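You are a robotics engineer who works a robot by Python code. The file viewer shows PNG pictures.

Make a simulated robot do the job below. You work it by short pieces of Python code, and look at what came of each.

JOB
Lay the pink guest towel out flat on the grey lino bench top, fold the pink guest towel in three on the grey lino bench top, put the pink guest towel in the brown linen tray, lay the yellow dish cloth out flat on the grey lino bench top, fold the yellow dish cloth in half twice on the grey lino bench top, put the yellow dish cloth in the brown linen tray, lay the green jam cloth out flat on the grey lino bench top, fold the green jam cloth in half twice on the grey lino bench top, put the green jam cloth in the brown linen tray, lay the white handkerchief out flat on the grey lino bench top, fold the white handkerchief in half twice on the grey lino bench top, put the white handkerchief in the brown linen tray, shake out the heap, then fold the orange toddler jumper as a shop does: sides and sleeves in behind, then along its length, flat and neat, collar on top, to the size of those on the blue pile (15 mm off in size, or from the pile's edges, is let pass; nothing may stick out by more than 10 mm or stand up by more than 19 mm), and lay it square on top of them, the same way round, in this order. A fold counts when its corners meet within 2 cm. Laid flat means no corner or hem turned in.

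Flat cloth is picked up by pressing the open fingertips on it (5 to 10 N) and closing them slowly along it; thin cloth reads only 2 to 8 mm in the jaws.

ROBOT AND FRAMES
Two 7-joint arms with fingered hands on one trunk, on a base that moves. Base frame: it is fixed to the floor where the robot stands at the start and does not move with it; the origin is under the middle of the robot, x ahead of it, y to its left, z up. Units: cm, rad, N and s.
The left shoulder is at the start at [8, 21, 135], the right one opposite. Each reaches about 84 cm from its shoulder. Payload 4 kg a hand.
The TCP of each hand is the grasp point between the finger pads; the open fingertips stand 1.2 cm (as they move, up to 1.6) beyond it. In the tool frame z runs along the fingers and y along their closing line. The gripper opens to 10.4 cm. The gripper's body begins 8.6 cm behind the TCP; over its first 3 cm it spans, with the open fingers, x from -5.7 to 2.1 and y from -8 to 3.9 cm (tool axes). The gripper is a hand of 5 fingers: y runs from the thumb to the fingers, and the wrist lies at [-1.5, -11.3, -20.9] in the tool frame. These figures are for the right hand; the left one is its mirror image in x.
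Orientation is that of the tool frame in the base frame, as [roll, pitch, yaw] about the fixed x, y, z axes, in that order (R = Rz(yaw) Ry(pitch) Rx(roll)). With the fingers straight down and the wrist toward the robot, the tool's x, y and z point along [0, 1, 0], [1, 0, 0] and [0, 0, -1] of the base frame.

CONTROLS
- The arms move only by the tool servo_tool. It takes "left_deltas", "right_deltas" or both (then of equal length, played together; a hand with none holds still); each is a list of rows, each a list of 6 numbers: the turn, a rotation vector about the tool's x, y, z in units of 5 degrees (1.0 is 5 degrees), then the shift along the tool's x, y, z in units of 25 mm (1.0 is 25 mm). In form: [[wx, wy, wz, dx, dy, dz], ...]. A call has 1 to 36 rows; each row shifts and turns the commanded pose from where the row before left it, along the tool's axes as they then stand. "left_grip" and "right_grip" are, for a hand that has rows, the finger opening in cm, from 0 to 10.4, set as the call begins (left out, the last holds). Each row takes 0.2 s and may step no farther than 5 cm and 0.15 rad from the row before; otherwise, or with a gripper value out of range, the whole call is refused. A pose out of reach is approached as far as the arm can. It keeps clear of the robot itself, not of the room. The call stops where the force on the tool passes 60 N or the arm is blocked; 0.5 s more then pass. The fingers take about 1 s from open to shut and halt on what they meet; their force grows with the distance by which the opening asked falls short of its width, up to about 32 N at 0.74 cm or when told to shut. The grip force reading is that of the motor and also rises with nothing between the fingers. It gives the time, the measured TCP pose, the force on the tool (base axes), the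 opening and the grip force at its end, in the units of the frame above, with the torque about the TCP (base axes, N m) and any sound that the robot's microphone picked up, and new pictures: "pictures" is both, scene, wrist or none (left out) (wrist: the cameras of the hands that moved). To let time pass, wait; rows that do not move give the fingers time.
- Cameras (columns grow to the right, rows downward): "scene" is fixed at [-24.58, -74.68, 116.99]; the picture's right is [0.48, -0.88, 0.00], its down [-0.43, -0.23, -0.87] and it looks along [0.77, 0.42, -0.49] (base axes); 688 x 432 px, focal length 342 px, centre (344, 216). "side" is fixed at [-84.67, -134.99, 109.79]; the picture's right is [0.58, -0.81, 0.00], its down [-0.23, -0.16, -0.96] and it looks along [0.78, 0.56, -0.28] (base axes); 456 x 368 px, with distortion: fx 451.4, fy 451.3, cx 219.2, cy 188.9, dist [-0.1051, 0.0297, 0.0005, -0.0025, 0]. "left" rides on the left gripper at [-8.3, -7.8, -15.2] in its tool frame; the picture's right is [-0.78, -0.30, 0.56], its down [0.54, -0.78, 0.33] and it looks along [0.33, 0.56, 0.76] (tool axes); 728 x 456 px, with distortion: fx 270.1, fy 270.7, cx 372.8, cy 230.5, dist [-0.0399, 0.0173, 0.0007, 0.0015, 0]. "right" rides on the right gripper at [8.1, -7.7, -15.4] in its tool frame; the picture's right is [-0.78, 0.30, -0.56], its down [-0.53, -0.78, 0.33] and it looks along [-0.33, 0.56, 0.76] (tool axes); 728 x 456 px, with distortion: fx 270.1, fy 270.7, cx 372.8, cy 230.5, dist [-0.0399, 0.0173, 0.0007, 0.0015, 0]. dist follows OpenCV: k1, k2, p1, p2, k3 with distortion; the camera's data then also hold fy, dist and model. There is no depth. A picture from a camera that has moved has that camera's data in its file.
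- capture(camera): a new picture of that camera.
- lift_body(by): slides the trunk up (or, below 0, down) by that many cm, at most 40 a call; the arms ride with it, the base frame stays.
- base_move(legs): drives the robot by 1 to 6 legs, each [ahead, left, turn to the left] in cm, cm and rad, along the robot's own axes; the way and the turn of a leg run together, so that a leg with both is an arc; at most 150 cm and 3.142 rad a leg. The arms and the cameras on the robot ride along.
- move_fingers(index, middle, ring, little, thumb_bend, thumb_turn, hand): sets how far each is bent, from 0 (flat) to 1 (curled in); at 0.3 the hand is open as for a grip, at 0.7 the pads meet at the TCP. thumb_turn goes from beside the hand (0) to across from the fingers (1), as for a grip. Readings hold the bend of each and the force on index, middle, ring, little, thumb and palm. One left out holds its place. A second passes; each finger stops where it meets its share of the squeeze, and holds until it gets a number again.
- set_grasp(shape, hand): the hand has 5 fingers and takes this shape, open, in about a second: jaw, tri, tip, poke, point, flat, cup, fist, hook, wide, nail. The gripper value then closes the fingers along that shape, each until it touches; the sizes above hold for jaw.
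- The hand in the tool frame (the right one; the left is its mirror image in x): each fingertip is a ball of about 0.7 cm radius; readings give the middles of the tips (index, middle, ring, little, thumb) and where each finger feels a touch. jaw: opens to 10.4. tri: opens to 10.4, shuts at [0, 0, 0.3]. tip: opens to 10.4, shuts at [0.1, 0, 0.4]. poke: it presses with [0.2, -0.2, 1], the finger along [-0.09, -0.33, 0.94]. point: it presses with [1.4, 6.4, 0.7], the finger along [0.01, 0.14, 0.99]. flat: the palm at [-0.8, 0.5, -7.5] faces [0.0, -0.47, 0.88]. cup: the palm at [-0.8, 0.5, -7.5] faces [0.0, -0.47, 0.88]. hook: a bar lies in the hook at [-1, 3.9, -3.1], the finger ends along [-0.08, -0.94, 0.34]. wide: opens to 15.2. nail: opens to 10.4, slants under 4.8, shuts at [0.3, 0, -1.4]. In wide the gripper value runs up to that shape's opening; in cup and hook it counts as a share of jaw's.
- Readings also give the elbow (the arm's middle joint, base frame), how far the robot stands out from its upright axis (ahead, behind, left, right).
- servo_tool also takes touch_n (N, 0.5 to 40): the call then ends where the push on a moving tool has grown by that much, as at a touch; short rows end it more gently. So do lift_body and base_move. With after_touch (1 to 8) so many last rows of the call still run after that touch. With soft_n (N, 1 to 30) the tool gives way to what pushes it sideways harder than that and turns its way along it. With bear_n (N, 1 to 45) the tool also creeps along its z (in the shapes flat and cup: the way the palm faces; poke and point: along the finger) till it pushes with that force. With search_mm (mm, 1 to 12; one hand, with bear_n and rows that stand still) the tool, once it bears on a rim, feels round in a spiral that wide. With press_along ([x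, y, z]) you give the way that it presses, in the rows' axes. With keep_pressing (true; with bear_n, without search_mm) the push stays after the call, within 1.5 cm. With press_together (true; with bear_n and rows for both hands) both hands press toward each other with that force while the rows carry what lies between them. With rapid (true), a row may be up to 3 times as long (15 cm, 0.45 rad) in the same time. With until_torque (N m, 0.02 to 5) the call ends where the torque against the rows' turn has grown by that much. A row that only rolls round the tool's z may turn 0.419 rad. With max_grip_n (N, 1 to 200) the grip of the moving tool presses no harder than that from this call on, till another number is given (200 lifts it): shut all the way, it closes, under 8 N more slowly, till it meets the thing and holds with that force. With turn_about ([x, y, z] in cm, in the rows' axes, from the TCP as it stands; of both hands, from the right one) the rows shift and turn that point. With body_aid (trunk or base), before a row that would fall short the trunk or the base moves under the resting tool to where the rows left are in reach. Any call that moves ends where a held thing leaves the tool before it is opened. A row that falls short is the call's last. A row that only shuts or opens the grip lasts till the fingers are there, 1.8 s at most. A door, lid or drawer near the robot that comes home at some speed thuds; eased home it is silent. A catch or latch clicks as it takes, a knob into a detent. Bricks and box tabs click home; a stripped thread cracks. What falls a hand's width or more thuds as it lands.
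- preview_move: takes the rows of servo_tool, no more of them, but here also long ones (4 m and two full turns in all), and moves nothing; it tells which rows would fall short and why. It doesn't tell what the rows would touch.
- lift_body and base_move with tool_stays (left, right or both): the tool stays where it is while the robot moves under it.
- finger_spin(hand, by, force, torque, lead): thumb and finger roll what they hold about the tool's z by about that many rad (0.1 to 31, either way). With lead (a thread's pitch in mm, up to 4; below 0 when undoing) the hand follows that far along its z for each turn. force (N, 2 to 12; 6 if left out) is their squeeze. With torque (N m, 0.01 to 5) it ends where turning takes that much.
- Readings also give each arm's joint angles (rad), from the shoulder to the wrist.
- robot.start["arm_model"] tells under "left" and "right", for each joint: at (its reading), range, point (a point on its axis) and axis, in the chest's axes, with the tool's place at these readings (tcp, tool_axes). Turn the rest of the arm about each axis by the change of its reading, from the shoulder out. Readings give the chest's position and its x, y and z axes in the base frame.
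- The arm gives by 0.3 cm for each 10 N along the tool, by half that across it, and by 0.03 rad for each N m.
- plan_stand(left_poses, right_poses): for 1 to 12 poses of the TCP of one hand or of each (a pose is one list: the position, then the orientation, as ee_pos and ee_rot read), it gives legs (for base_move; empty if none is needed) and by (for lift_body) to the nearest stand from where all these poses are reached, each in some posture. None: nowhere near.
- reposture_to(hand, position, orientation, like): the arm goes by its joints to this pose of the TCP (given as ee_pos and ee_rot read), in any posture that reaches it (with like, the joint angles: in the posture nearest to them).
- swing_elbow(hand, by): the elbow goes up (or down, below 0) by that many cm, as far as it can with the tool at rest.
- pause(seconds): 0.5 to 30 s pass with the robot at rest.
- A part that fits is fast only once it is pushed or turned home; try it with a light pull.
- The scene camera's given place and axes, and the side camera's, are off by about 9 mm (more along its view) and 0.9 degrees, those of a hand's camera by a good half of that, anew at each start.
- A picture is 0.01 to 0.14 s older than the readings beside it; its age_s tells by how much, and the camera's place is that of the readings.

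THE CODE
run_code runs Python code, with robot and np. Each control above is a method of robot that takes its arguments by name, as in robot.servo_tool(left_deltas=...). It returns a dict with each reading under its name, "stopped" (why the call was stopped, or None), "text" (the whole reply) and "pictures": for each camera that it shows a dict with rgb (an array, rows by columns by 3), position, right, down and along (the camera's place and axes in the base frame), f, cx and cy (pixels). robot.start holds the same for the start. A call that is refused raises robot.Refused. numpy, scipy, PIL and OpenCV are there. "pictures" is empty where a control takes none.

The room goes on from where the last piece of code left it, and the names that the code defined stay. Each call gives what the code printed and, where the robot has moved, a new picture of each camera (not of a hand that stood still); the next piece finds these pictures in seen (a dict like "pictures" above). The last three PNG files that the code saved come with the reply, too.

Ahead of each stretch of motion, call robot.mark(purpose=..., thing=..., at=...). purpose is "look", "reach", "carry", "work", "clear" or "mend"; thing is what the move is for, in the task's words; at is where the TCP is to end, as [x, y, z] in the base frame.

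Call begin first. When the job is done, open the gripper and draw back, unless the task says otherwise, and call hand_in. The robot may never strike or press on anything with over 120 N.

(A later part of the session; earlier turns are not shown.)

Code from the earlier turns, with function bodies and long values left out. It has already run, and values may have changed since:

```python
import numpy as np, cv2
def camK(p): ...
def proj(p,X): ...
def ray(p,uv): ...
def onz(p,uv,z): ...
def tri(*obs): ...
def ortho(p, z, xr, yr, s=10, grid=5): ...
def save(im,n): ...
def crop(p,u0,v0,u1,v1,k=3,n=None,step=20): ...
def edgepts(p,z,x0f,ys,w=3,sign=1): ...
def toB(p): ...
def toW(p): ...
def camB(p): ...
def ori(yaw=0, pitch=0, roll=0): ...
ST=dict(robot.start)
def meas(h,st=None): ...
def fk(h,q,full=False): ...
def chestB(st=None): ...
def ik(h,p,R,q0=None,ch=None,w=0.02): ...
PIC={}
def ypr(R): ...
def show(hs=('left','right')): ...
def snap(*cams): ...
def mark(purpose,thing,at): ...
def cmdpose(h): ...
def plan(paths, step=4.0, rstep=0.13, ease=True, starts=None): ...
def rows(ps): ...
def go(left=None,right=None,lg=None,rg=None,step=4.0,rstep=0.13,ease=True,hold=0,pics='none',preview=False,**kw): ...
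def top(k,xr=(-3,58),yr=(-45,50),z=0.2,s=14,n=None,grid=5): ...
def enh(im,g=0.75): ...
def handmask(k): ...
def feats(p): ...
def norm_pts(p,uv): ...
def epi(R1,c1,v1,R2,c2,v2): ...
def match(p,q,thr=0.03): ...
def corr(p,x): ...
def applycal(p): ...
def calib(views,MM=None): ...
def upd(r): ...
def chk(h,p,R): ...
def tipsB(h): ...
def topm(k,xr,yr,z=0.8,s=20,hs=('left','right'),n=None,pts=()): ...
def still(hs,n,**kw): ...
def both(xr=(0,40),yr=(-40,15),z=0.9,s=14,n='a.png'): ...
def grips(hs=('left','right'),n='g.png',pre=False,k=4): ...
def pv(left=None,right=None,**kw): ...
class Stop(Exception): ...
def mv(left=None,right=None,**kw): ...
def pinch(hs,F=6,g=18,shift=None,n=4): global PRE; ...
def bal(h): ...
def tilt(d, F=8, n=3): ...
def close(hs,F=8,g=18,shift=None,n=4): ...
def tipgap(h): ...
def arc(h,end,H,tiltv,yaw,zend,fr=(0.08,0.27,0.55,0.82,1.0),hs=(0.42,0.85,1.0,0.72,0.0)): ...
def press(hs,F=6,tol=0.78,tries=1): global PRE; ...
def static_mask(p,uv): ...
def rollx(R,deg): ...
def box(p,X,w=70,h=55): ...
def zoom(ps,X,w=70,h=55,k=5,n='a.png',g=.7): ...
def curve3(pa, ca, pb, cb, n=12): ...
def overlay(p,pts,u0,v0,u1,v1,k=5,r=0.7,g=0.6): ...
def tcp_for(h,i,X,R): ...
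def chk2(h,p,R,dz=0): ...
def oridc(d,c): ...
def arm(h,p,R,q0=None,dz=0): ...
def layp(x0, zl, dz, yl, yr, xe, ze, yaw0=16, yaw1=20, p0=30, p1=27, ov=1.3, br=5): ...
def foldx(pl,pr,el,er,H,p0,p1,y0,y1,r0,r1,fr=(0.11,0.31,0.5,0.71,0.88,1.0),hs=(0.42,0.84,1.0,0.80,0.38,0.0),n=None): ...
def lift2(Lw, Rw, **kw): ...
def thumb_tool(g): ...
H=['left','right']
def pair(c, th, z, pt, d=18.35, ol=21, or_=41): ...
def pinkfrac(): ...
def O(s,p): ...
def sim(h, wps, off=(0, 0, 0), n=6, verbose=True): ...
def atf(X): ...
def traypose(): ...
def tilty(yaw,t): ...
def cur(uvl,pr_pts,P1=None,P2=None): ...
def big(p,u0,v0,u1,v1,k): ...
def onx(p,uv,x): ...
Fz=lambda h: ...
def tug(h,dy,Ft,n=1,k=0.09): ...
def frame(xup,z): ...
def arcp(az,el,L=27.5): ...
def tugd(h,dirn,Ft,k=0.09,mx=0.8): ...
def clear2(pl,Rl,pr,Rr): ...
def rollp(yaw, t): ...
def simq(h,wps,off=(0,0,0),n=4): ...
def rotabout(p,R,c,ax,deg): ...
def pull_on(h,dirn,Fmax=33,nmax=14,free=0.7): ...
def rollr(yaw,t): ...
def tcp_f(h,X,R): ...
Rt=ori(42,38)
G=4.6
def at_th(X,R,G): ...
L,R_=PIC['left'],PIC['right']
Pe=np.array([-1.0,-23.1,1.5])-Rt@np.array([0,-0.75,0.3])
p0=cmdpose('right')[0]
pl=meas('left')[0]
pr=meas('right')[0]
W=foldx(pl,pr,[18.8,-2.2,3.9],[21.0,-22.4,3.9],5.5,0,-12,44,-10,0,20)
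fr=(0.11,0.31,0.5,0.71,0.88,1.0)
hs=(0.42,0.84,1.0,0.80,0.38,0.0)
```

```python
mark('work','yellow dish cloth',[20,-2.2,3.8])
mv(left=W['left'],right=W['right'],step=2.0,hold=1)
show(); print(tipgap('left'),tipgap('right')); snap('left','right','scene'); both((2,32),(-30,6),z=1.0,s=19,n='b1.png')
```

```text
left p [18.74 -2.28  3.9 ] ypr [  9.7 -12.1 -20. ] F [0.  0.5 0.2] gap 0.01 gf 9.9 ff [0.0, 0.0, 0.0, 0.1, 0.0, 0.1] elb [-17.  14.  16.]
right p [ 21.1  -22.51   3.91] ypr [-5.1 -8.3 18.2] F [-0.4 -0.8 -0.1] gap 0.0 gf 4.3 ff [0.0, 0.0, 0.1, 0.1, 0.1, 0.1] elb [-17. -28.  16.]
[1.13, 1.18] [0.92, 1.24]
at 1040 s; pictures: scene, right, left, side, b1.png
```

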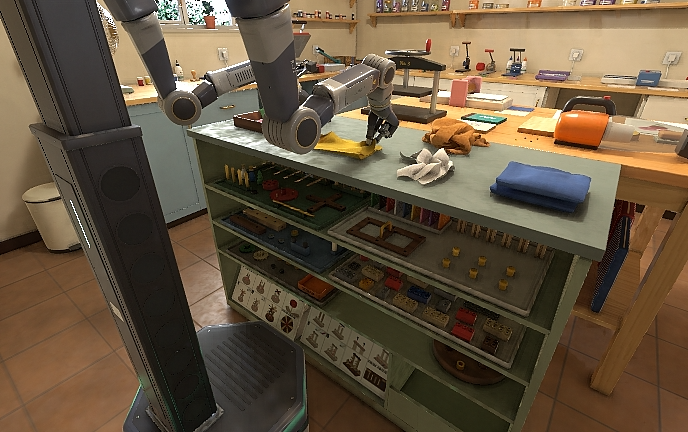

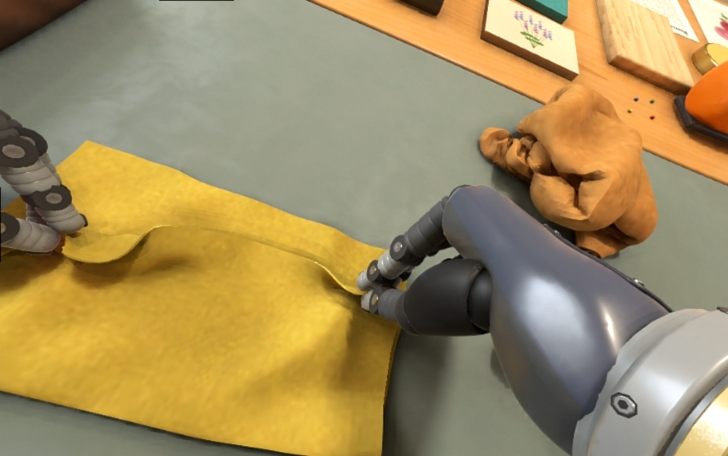

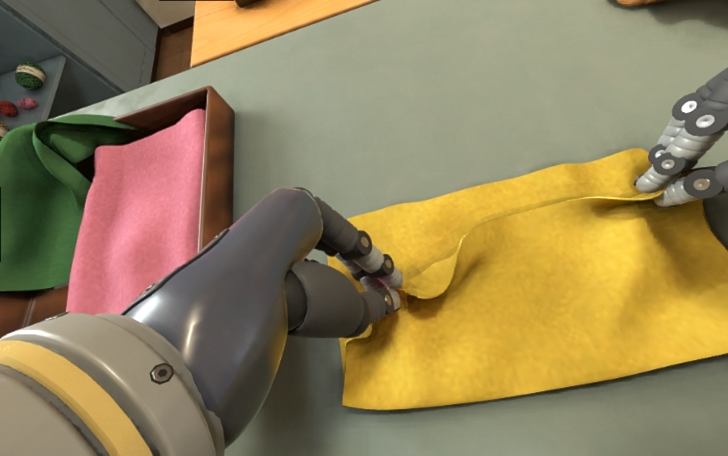

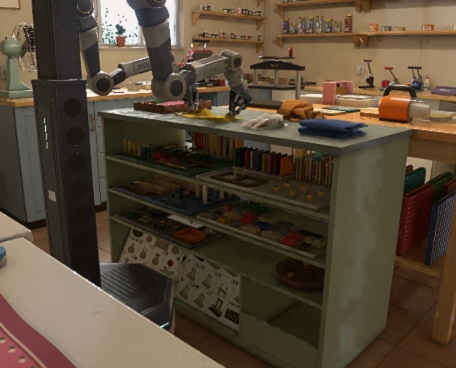

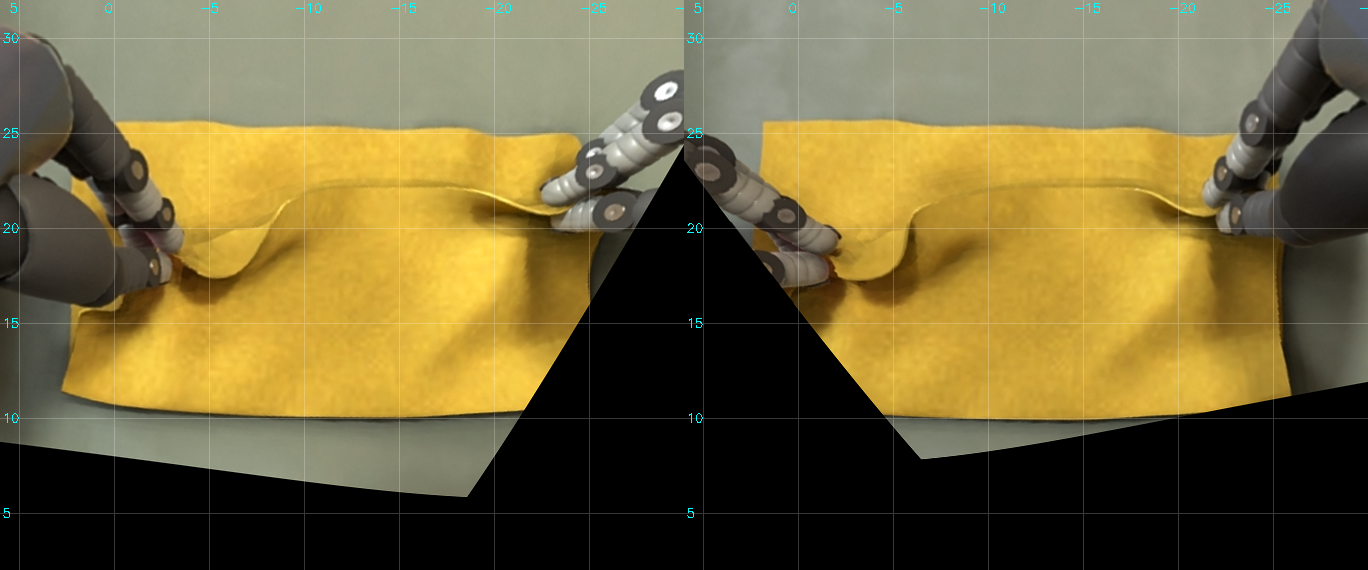

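```python
pl,Rl=cmdpose('left'); pr,Rr=cmdpose('right')
mv(left=[([20.9,-2.0,3.6],ori(12,-16,-18))],right=[([22.7,-22.7,3.5],ori(-7,-12,16))],step=1.0,hold=1)
snap('left','right'); both((2,32),(-30,6),z=1.0,s=19,n='a1.png')
pl,Rl=cmdpose('left'); pr,Rr=cmdpose('right')
mark('clear','yellow dish cloth',pl+[0,0,3])
go(left=[(pl+[0.3,0.1,1.3],Rl)],right=[(pr+[0.0,0,1.2],Rr)],lg=4.2,rg=3.6,step=0.5,hold=2)
snap('left','right','scene'); both((2,32),(-30,6),z=1.0,s=19,n='b1.png')
```

```text
at 1043 s; pictures: scene, right, left, side, a1.png, b1.png
```

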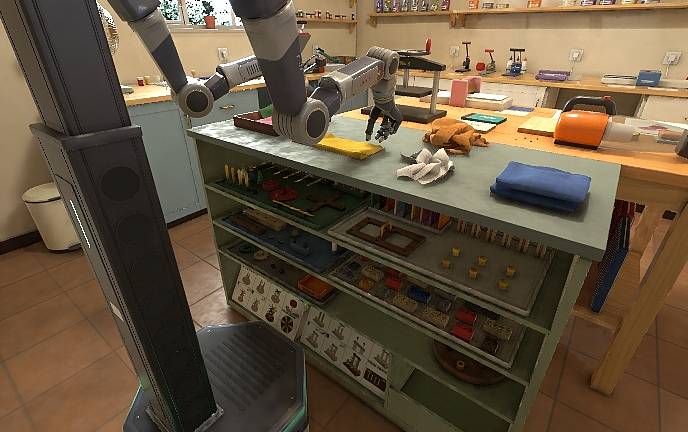

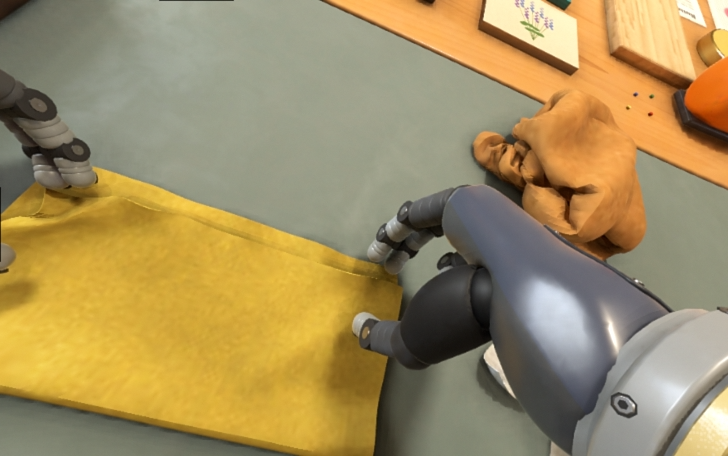

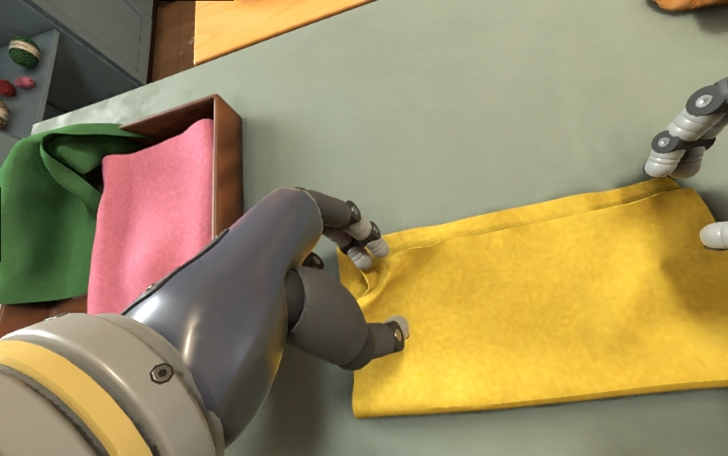

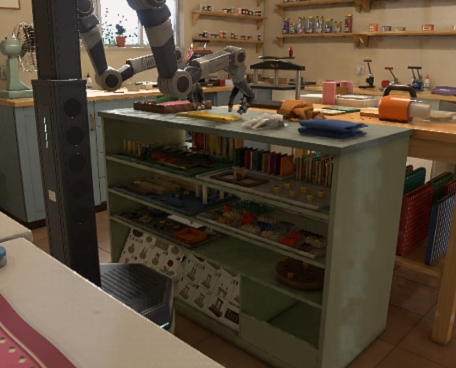

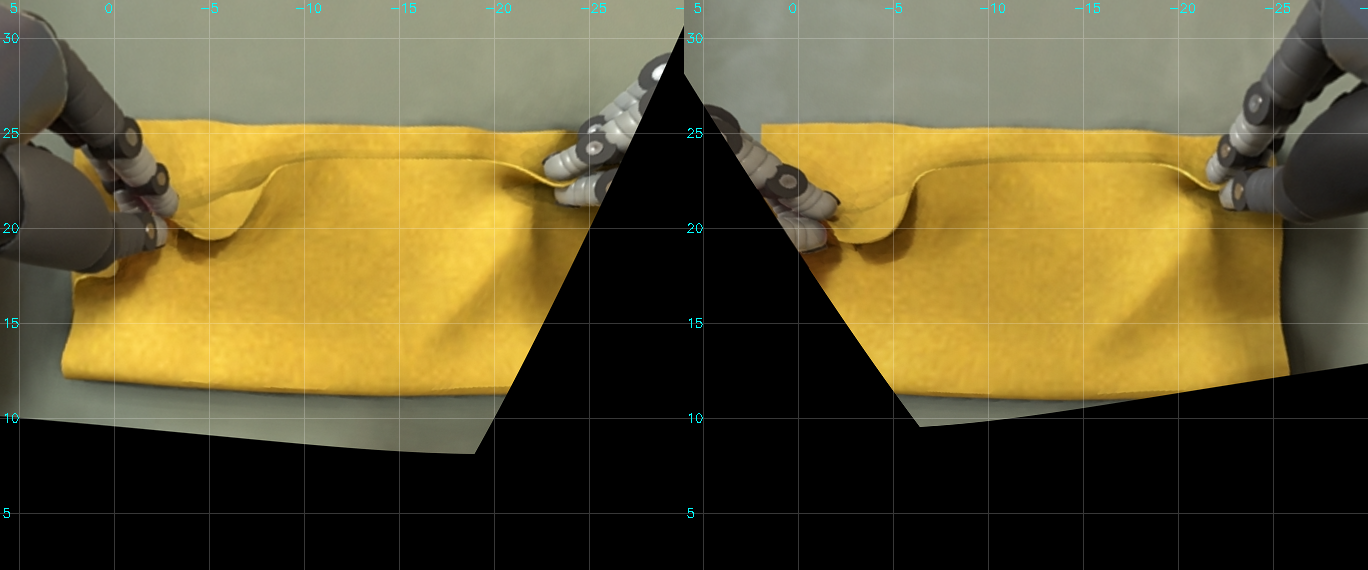

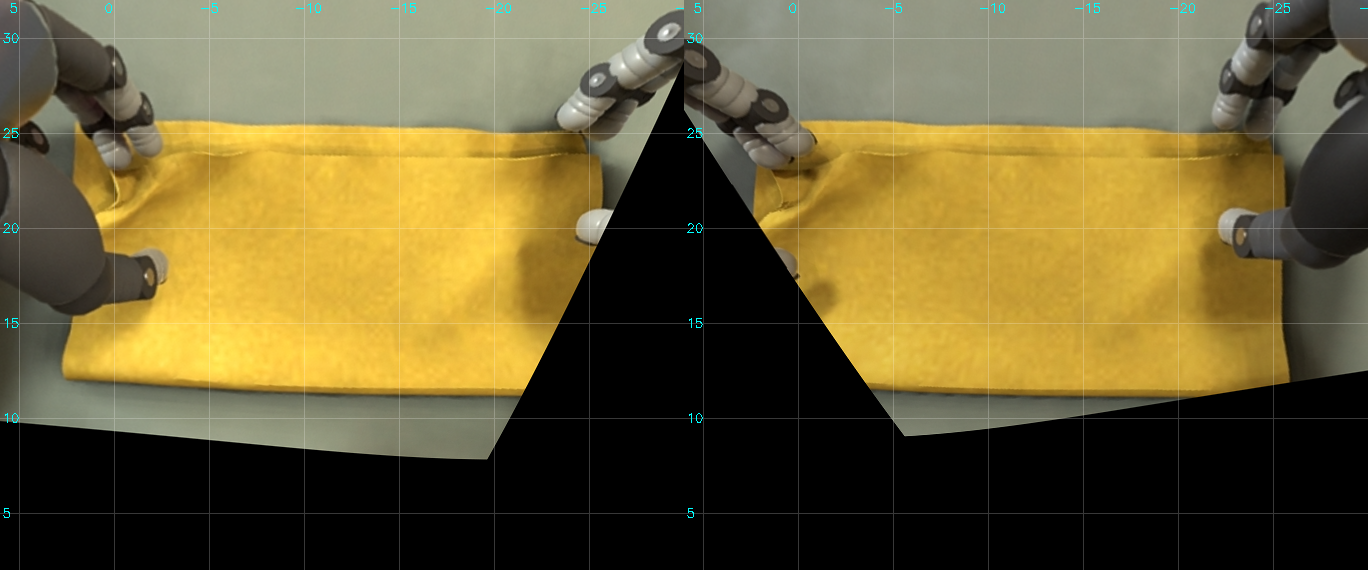

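```python
save(np.hstack([enh(crop(PIC['left'],320,220,420,340,7,step=10),0.9),enh(crop(PIC['right'],0,140,120,260,7,step=10),0.9)]),'a1.png'); show(); print(tipsB('left').round(1))
```

```text
left p [21.17 -1.85  4.88] ypr [ 12.  -15.8 -17.9] F [-0.3 -0.   0. ] gap 4.26 gf 0.0 ff [0.0, 0.0, 0.1, 0.0, 0.1, 0.0] elb [-14.  13.  17.]
right p [ 22.73 -22.77   4.7 ] ypr [ -6.7 -11.6  16. ] F [-0.3 -0.   0.4] gap 3.72 gf 0.1 ff [0.1, 0.0, 0.0, 0.1, 0.1, 0.0] elb [-14. -28.  17.]
[[24.  -2.1  4. ]
 [23.5 -0.7  3.5]
 [20.9  2.2  9.4]
 [20.6  3.6  9.7]
 [18.3 -2.6  5.3]]
at 1043 s; pictures: a1.png
```

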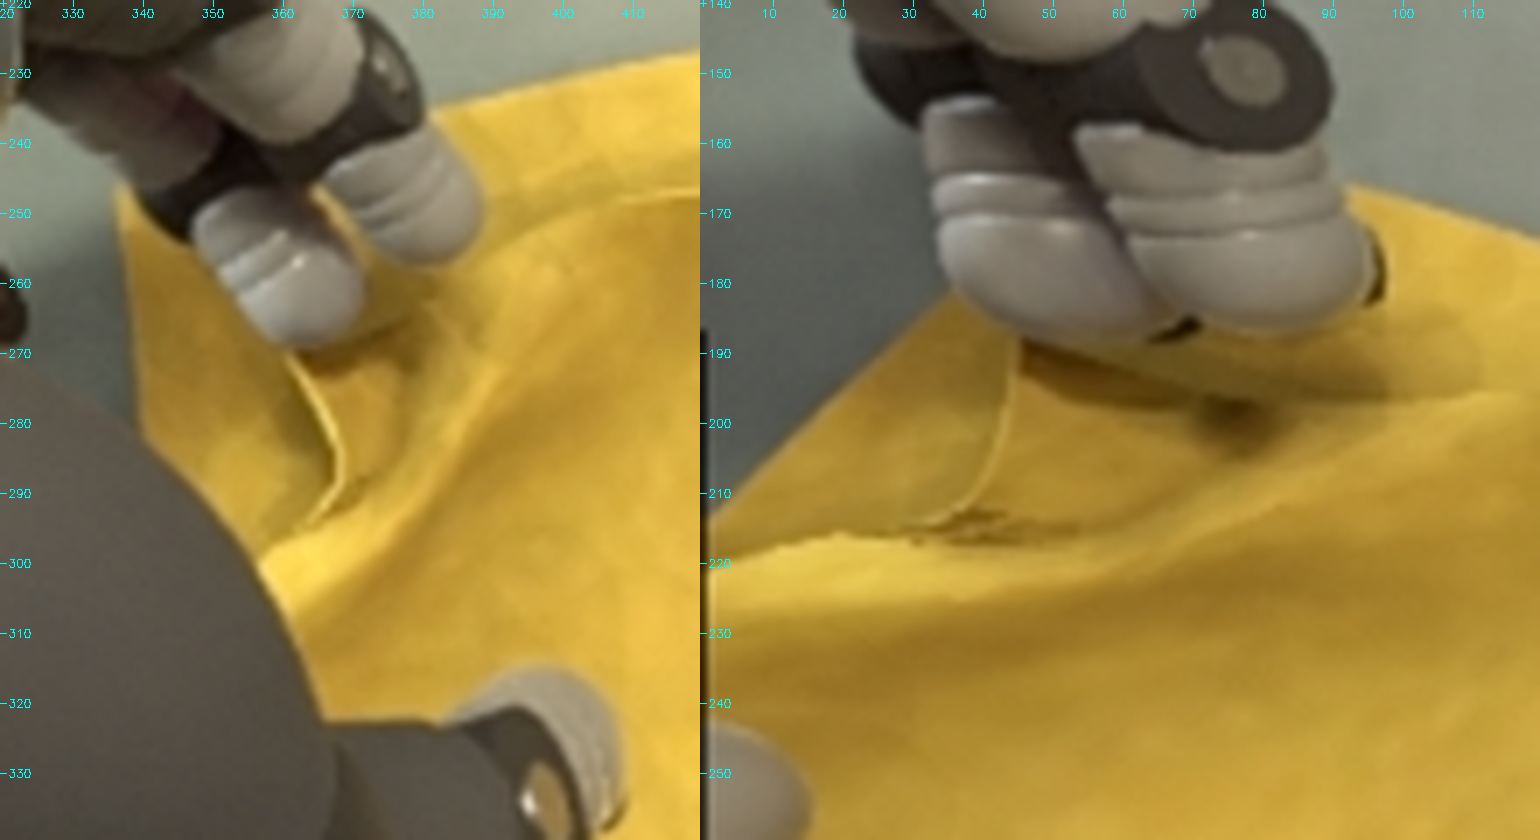

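```python
pl,Rl=cmdpose('left'); pr,Rr=cmdpose('right')
mv(left=[(pl+[2.2,1.8,0.3],ori(12,-10,-14)),(pl+[2.8,2.2,1.6],ori(10,0,-8))],right=[(pr+[0,0,1.2],ori(-4,-6,10)),(pr+[-1,0,2.2],ori(0,0,5))],step=1.5,hold=2)
snap('left','right','scene'); both((5,32),(-30,6),z=1.0,s=19,n='b1.png')
save(np.hstack([enh(crop(PIC['left'],340,230,480,370,6,step=10),0.9),enh(crop(PIC['right'],20,100,160,240,6,step=10),0.9)]),'a1.png')
```

```text
at 1045 s; pictures: scene, right, left, side, b1.png, a1.png
```

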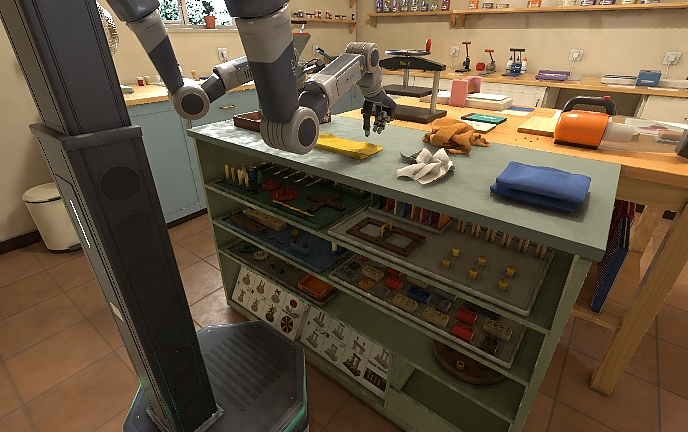

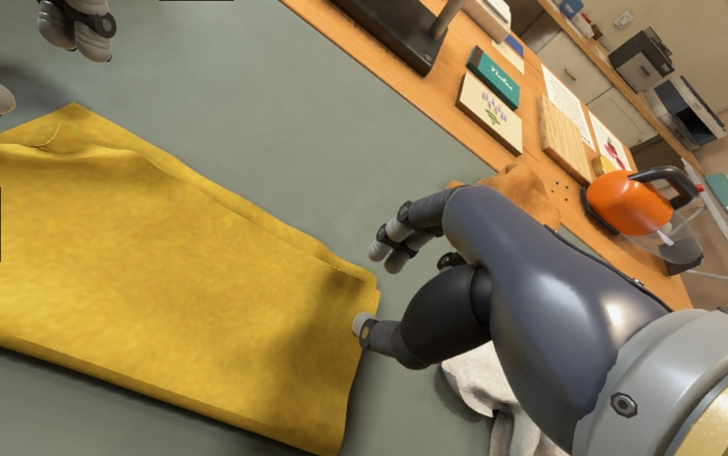

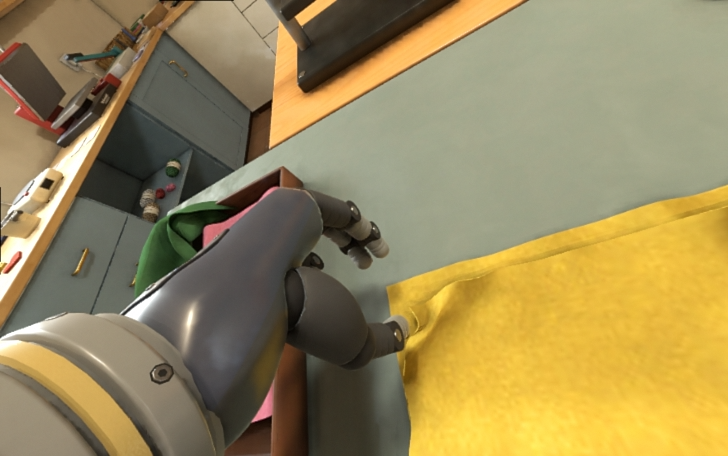

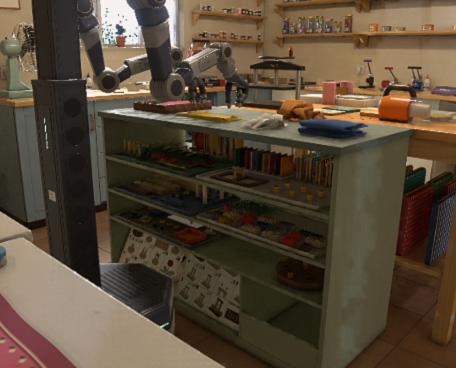

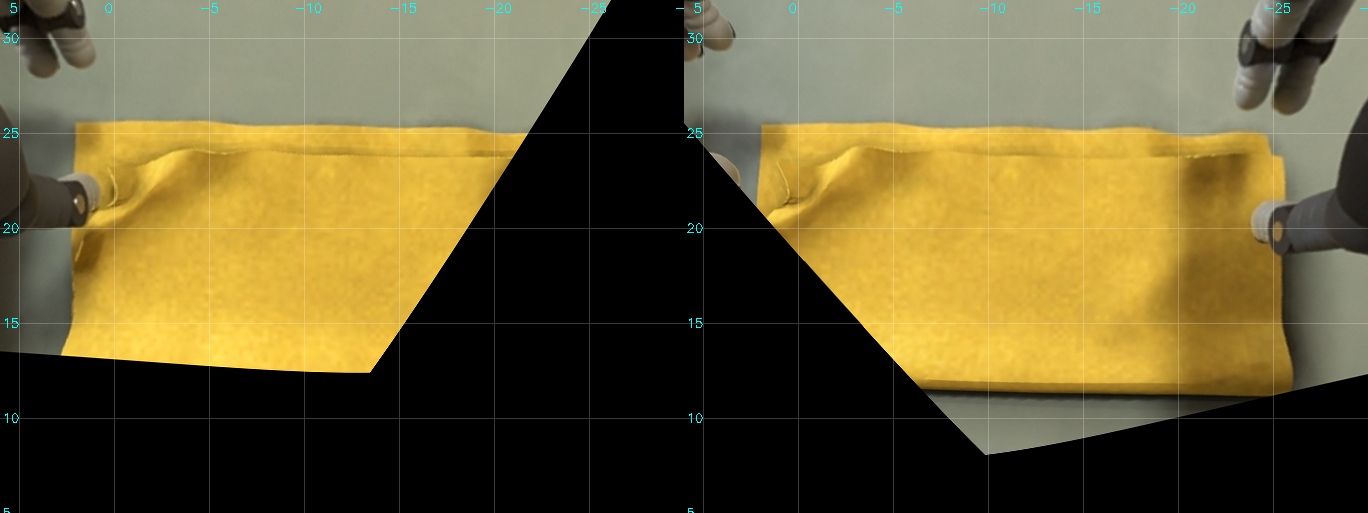

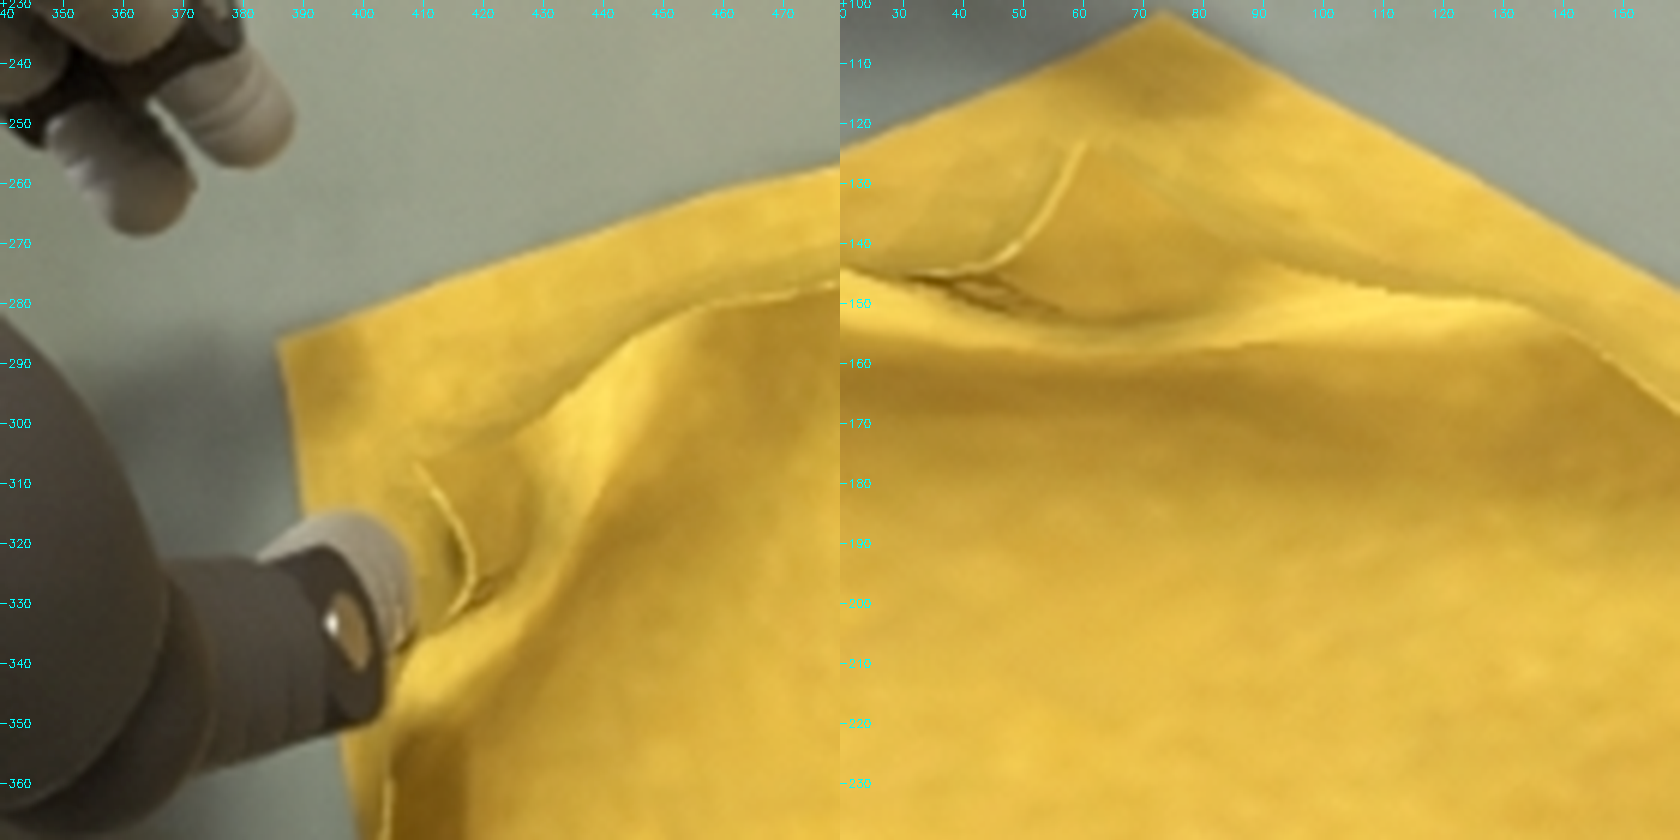

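```python
L,R_=PIC['left'],PIC['right']
print(tri((L,(409,306)),(R_,(60,123))),tri((L,(386,286)),(R_,(73,102))),tri((L,(431,325)),(R_,(62,158))))
Rk=ori(25,14); th=np.array(ST['left_fingertips'][4])
def att(X): return np.array(X,float)-Rk@th
print(clear2(att([21,-1.4,2.3]),Rk,*meas('right')))
mark('work','yellow dish cloth',att([24.3,1.1,2.3]))
mv(left=[(att([20.9,-1.3,4.6]),Rk),(att([21.0,-1.3,2.2]),Rk)],step=1.5,hold=1); show(['left']); print(tipsB('left')[4].round(2))
snap('left','right'); save(np.hstack([enh(crop(PIC['left'],340,230,480,370,6,step=10),0.9),enh(crop(PIC['right'],20,80,160,220,6,step=10),0.9)]),'a1.png')
```

```text
(array([22.81515186, -0.19853489,  2.70720103]), [0.05, 0.05]) (array([25.62462023,  2.13349991,  0.70383932]), [0.07, 0.07]) (array([21.18620886, -1.28934089,  1.78168846]), [0.06, 0.06])
(np.float64(1.6140102087110755), 9, 9)
left p [23.56 -0.31  3.32] ypr [25.  14.  -0.3] F [-0.2  0.4  0.1] gap 4.26 gf 0.0 ff [0.0, 0.0, 0.0, 0.0, 0.0, 0.0] elb [-16.  12.  17.]
[21.06 -1.47  2.21]
at 1047 s; pictures: scene, left, side, a1.png
```

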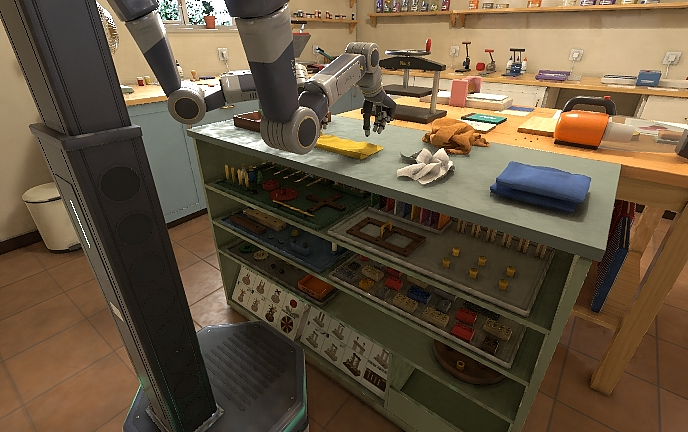

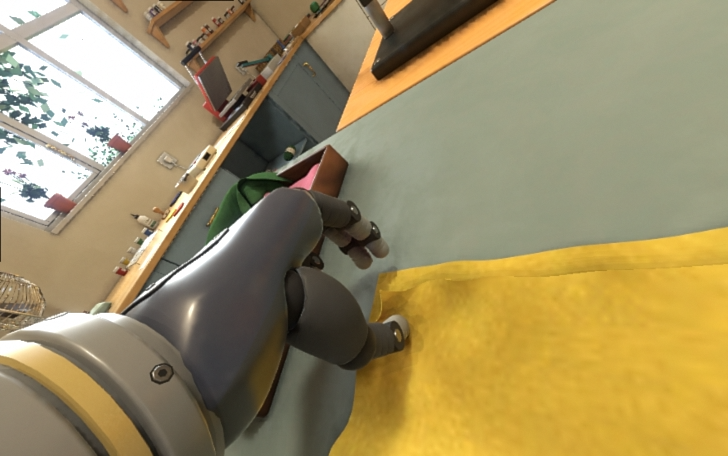

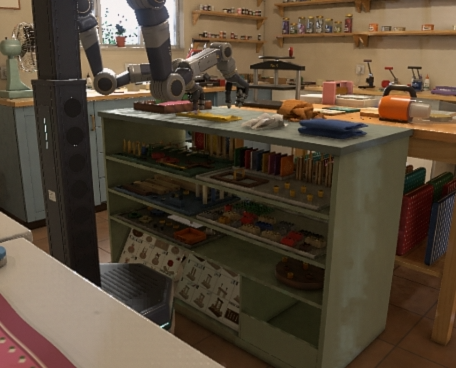

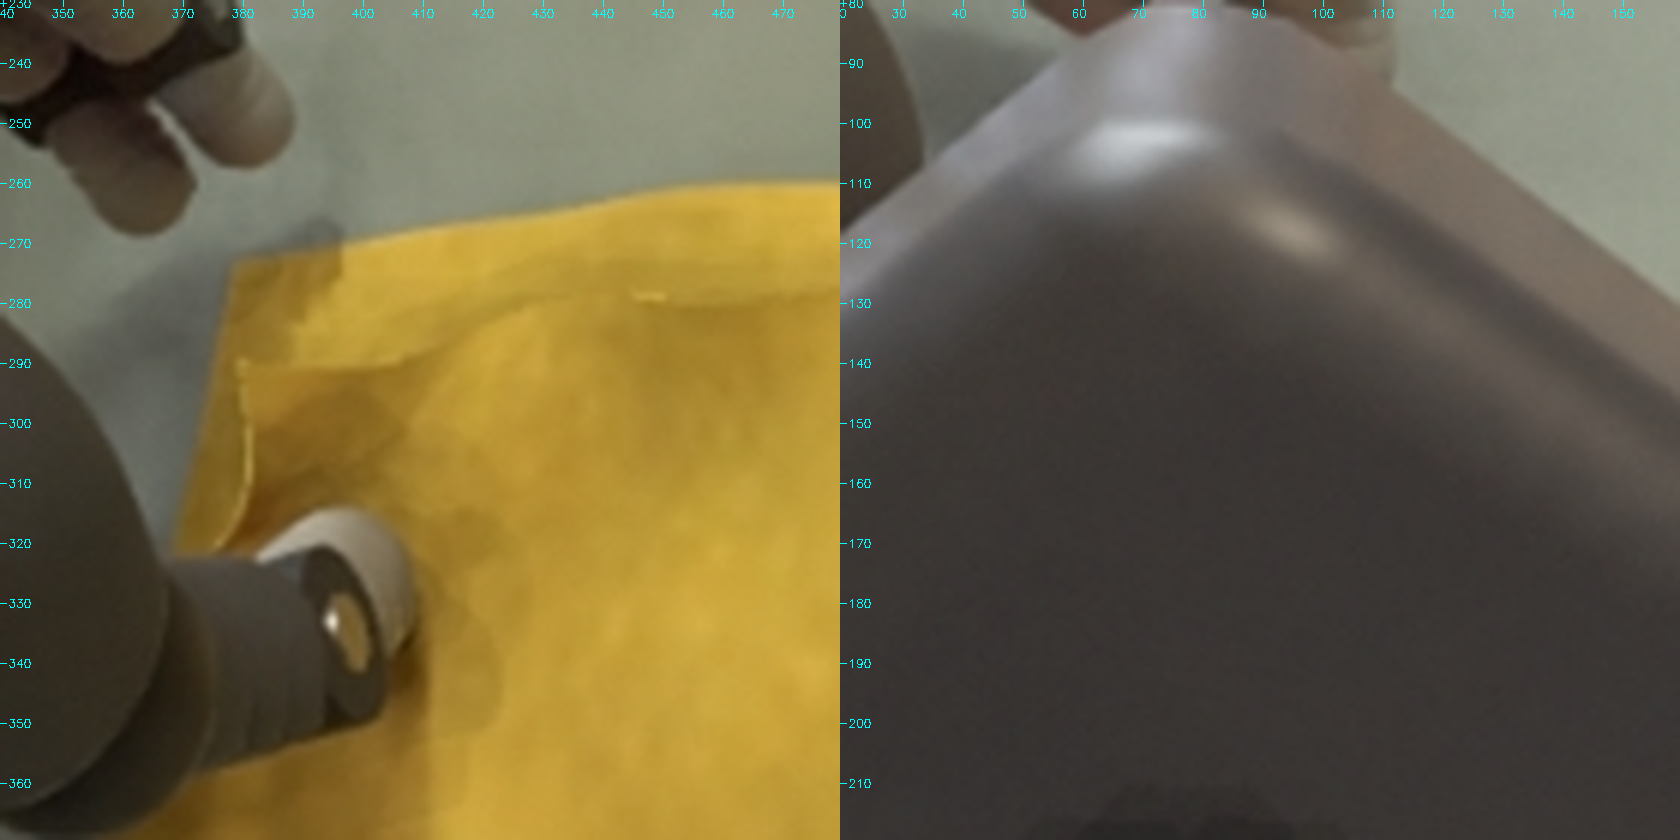

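```python
mv(left=[(att([23.5,0.55,2.15]),Rk)],step=0.8,hold=1); show(['left'])
still(['left'],3,bear_n=2.5,press_along=[float(v) for v in Rk.T@[0,0,-1]]); show(['left']); print(tipsB('left')[4].round(2))
p=meas('left')[0]
mv(left=[(p+[0,0,1.5],Rk),(p+[-1.5,0.5,4.0],ori(5,8))],step=2,hold=2)
snap('left','right','scene'); both((5,32),(-30,6),z=1.0,s=19,n='b1.png')
save(np.hstack([enh(crop(PIC['left'],340,230,480,370,6,step=10),0.9),enh(crop(PIC['right'],20,80,160,220,6,step=10),0.9)]),'a1.png')
```

```text
left p [25.96  1.96  3.22] ypr [24.9 13.9  0.3] F [ 0.1  0.  -0.9] gap 4.26 gf 0.0 ff [0.0, 0.0, 0.1, 0.0, 0.0, 0.1] elb [-14.  13.  17.]
left p [25.86  1.89  3.07] ypr [24.9 13.9  0.2] F [-0.8 -0.1  2.3] gap 4.29 gf 0.0 ff [0.0, 0.0, 0.0, 0.0, 0.1, 0.0] elb [-14.  13.  17.]
[23.36  0.74  1.97]
at 1051 s; pictures: scene, left, side, b1.png, a1.png
```

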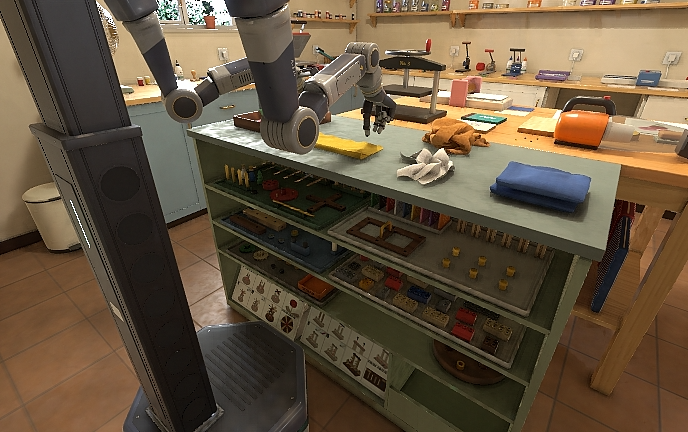

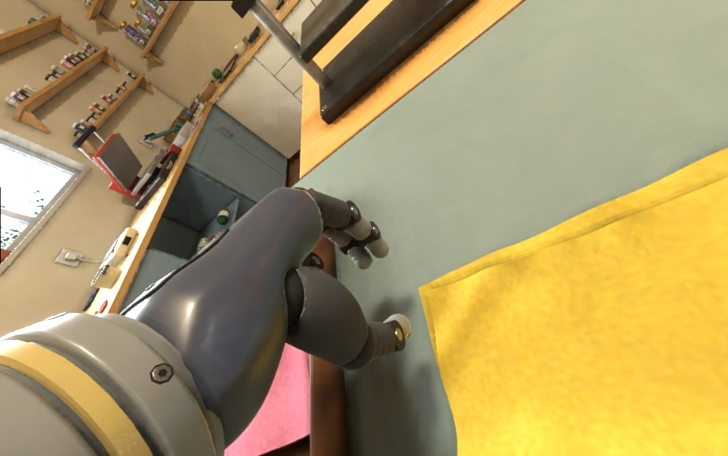

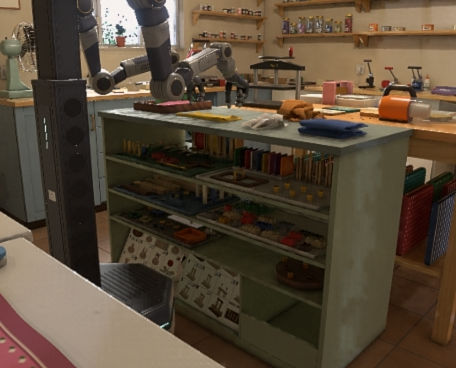

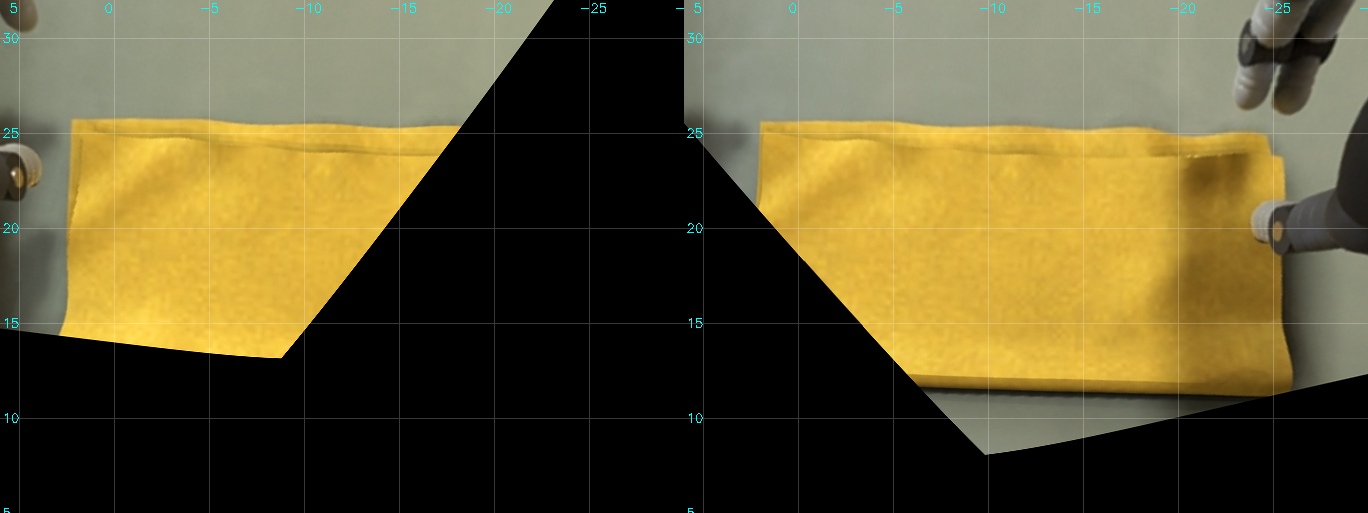

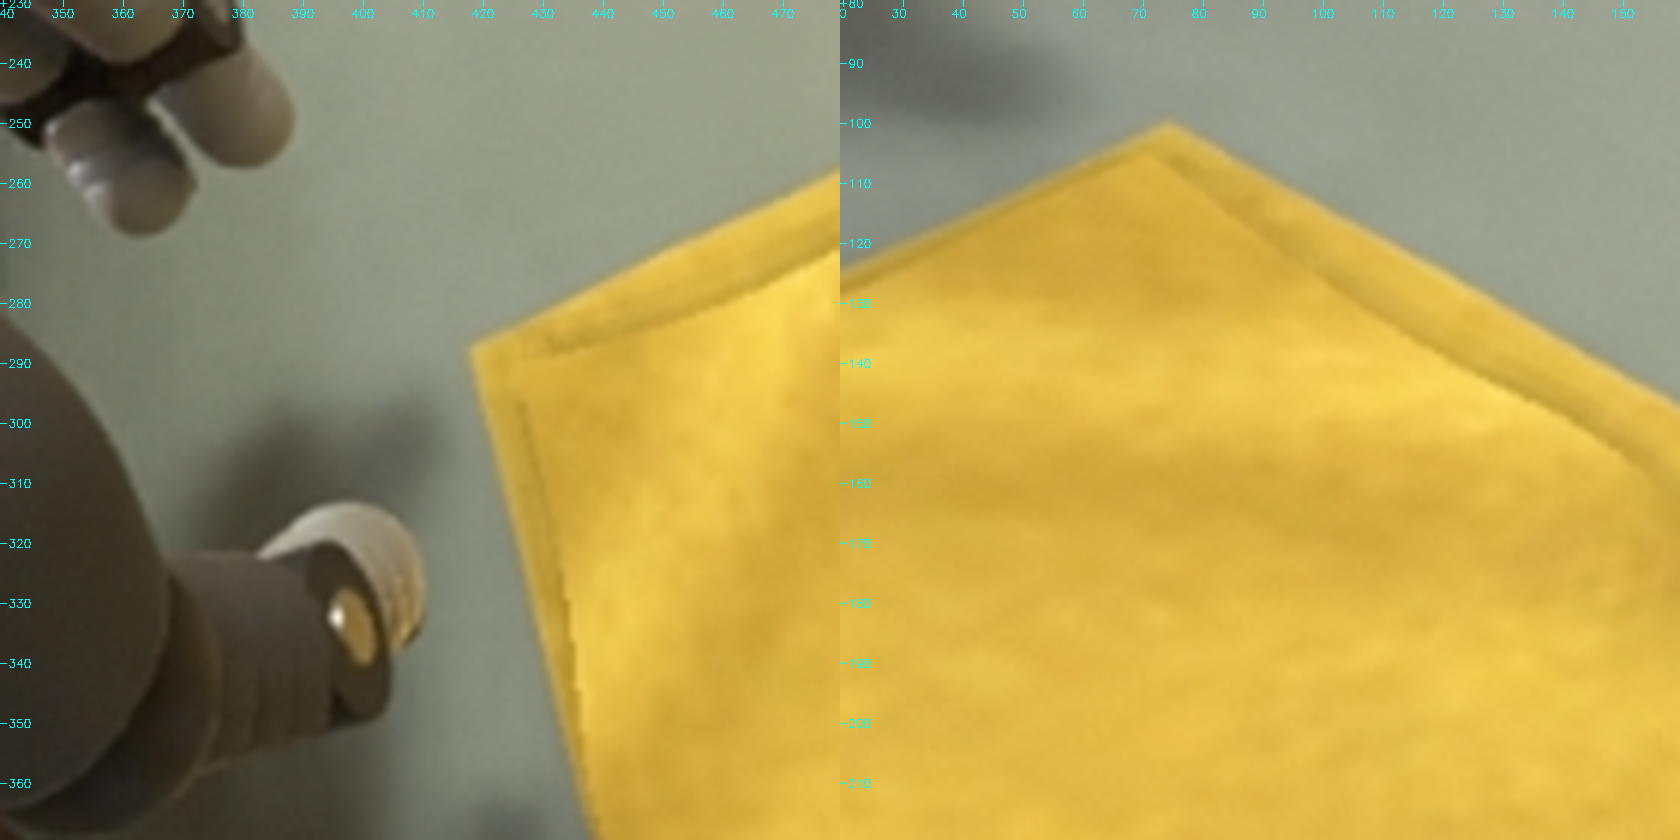

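```python
Rk=ori(25,14); thr=np.array(ST['right_fingertips'][4])
def attr(X,R=None): R=Rk if R is None else R; return np.array(X,float)-R@thr
mark('work','yellow dish cloth',attr([22.6,-22.8,2.1]))
mv(right=[(attr([19.3,-23.6,3.6]),Rk),(attr([19.6,-23.6,2.1]),Rk)],step=1.5); show(['right'])
mv(right=[(attr([22.0,-22.9,2.08]),Rk)],step=0.7,hold=1); show(['right']); print(tipsB('right')[4].round(2))
snap('left','right'); both((5,32),(-30,6),z=1.0,s=19,n='b1.png')
```

```text
right p [ 21.63 -22.49   3.22] ypr [24.9 13.9 -0.1] F [0.1 0.8 1.5] gap 3.72 gf 0.1 ff [0.0, 0.0, 0.0, 0.0, 0.1, 0.0] elb [-22. -29.  15.]
right p [ 24.32 -21.93   2.92] ypr [24.9 13.8 -0.2] F [-1.1 -1.   6. ] gap 3.5 gf 0.0 ff [0.1, 0.0, 0.0, 0.0, 0.1, 0.0] elb [-20. -29.  15.]
[ 22.11 -23.03   2.  ]
at 1054 s; pictures: scene, right, side, b1.png
```

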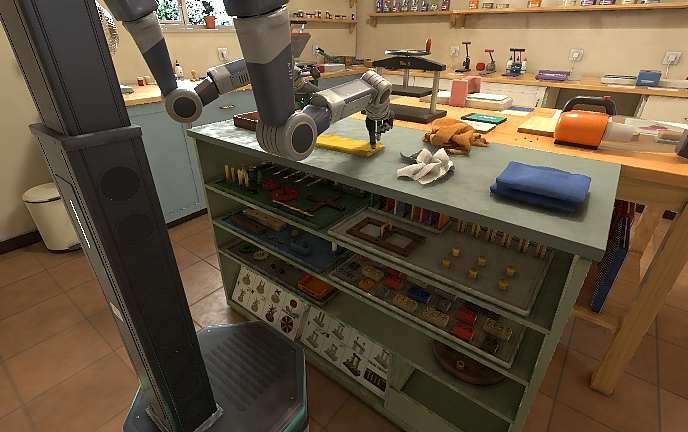

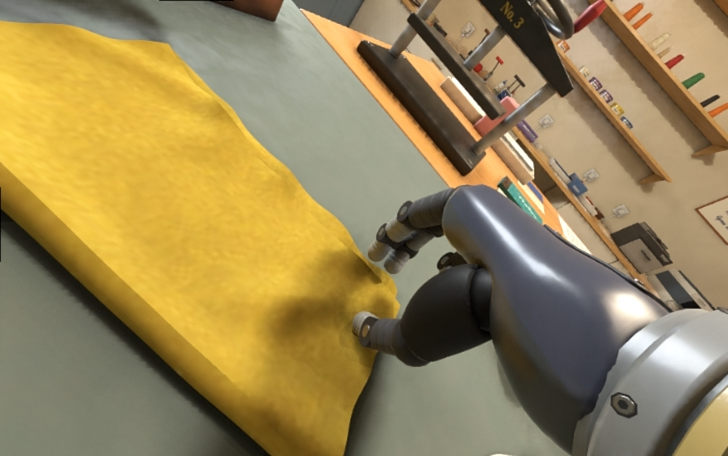

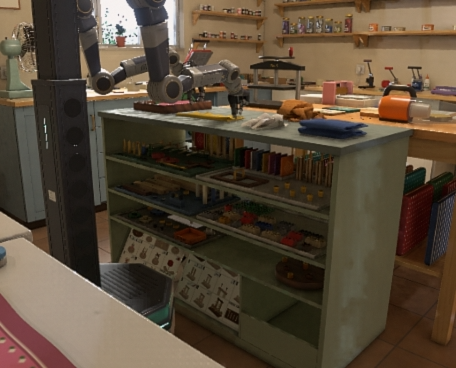

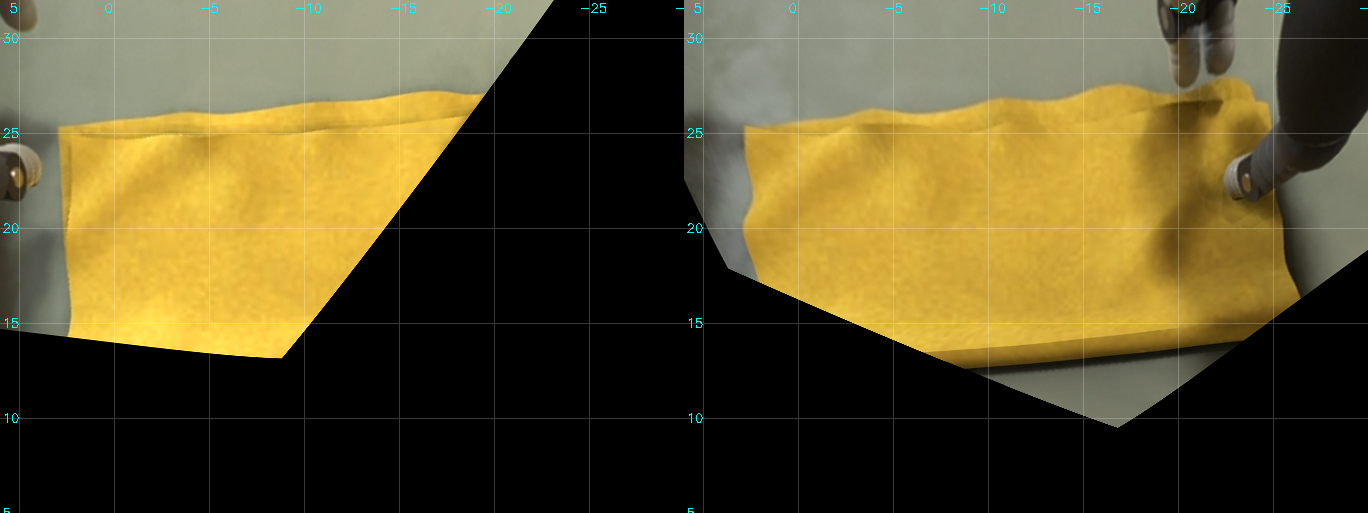

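```python
pr=meas('right')[0]; pl=meas('left')[0]
c0=np.array([19.6,-11.5,2.75]); c1=np.array([11.9,-12.0])
Rw=[(pr+[0,0,2.5],ori(25,14)),([10,-24,8],ori(32,22)),([-2,-23,7],ori(38,30))]
Lw=[(pl+[0,0,0.3],ori(5,6)),([22,-3,7],ori(10,3)),(c0+[0,0,2.5],ori(22,0))]
print([round(clear2(*a,*b)[0],1) for a,b in zip(Lw,Rw)])
mark('reach','yellow dish cloth',c0)
mv(left=Lw,right=Rw,lg=7.0,rg=4.6,step=3)
upd(robot.pause(seconds=0.6))
snap('left','right'); both((5,32),(-30,6),z=1.0,s=19,n='b1.png')
T=[(np.r_[c0[:2]+(c1-c0[:2])*f,2.6],ori(22-95*f,0)) for f in (0.25,0.5,0.75,1)]
print(simq('left',[(c0,ori(22,0))]+T),[round(clear2(*a,*meas('right'))[0],1) for a in T])
```

```text
[np.float64(7.8), np.float64(8.9), np.float64(11.6)]
(0.0, np.float64(0.53), array([-15.,  15.,  17.]), array([ 0.09,  0.44, -0.64,  1.37,  0.7 , -1.25, -0.77])) [np.float64(6.6), np.float64(5.5), np.float64(7.6), np.float64(11.3)]
at 1058 s; pictures: scene, right, left, side, b1.png
```

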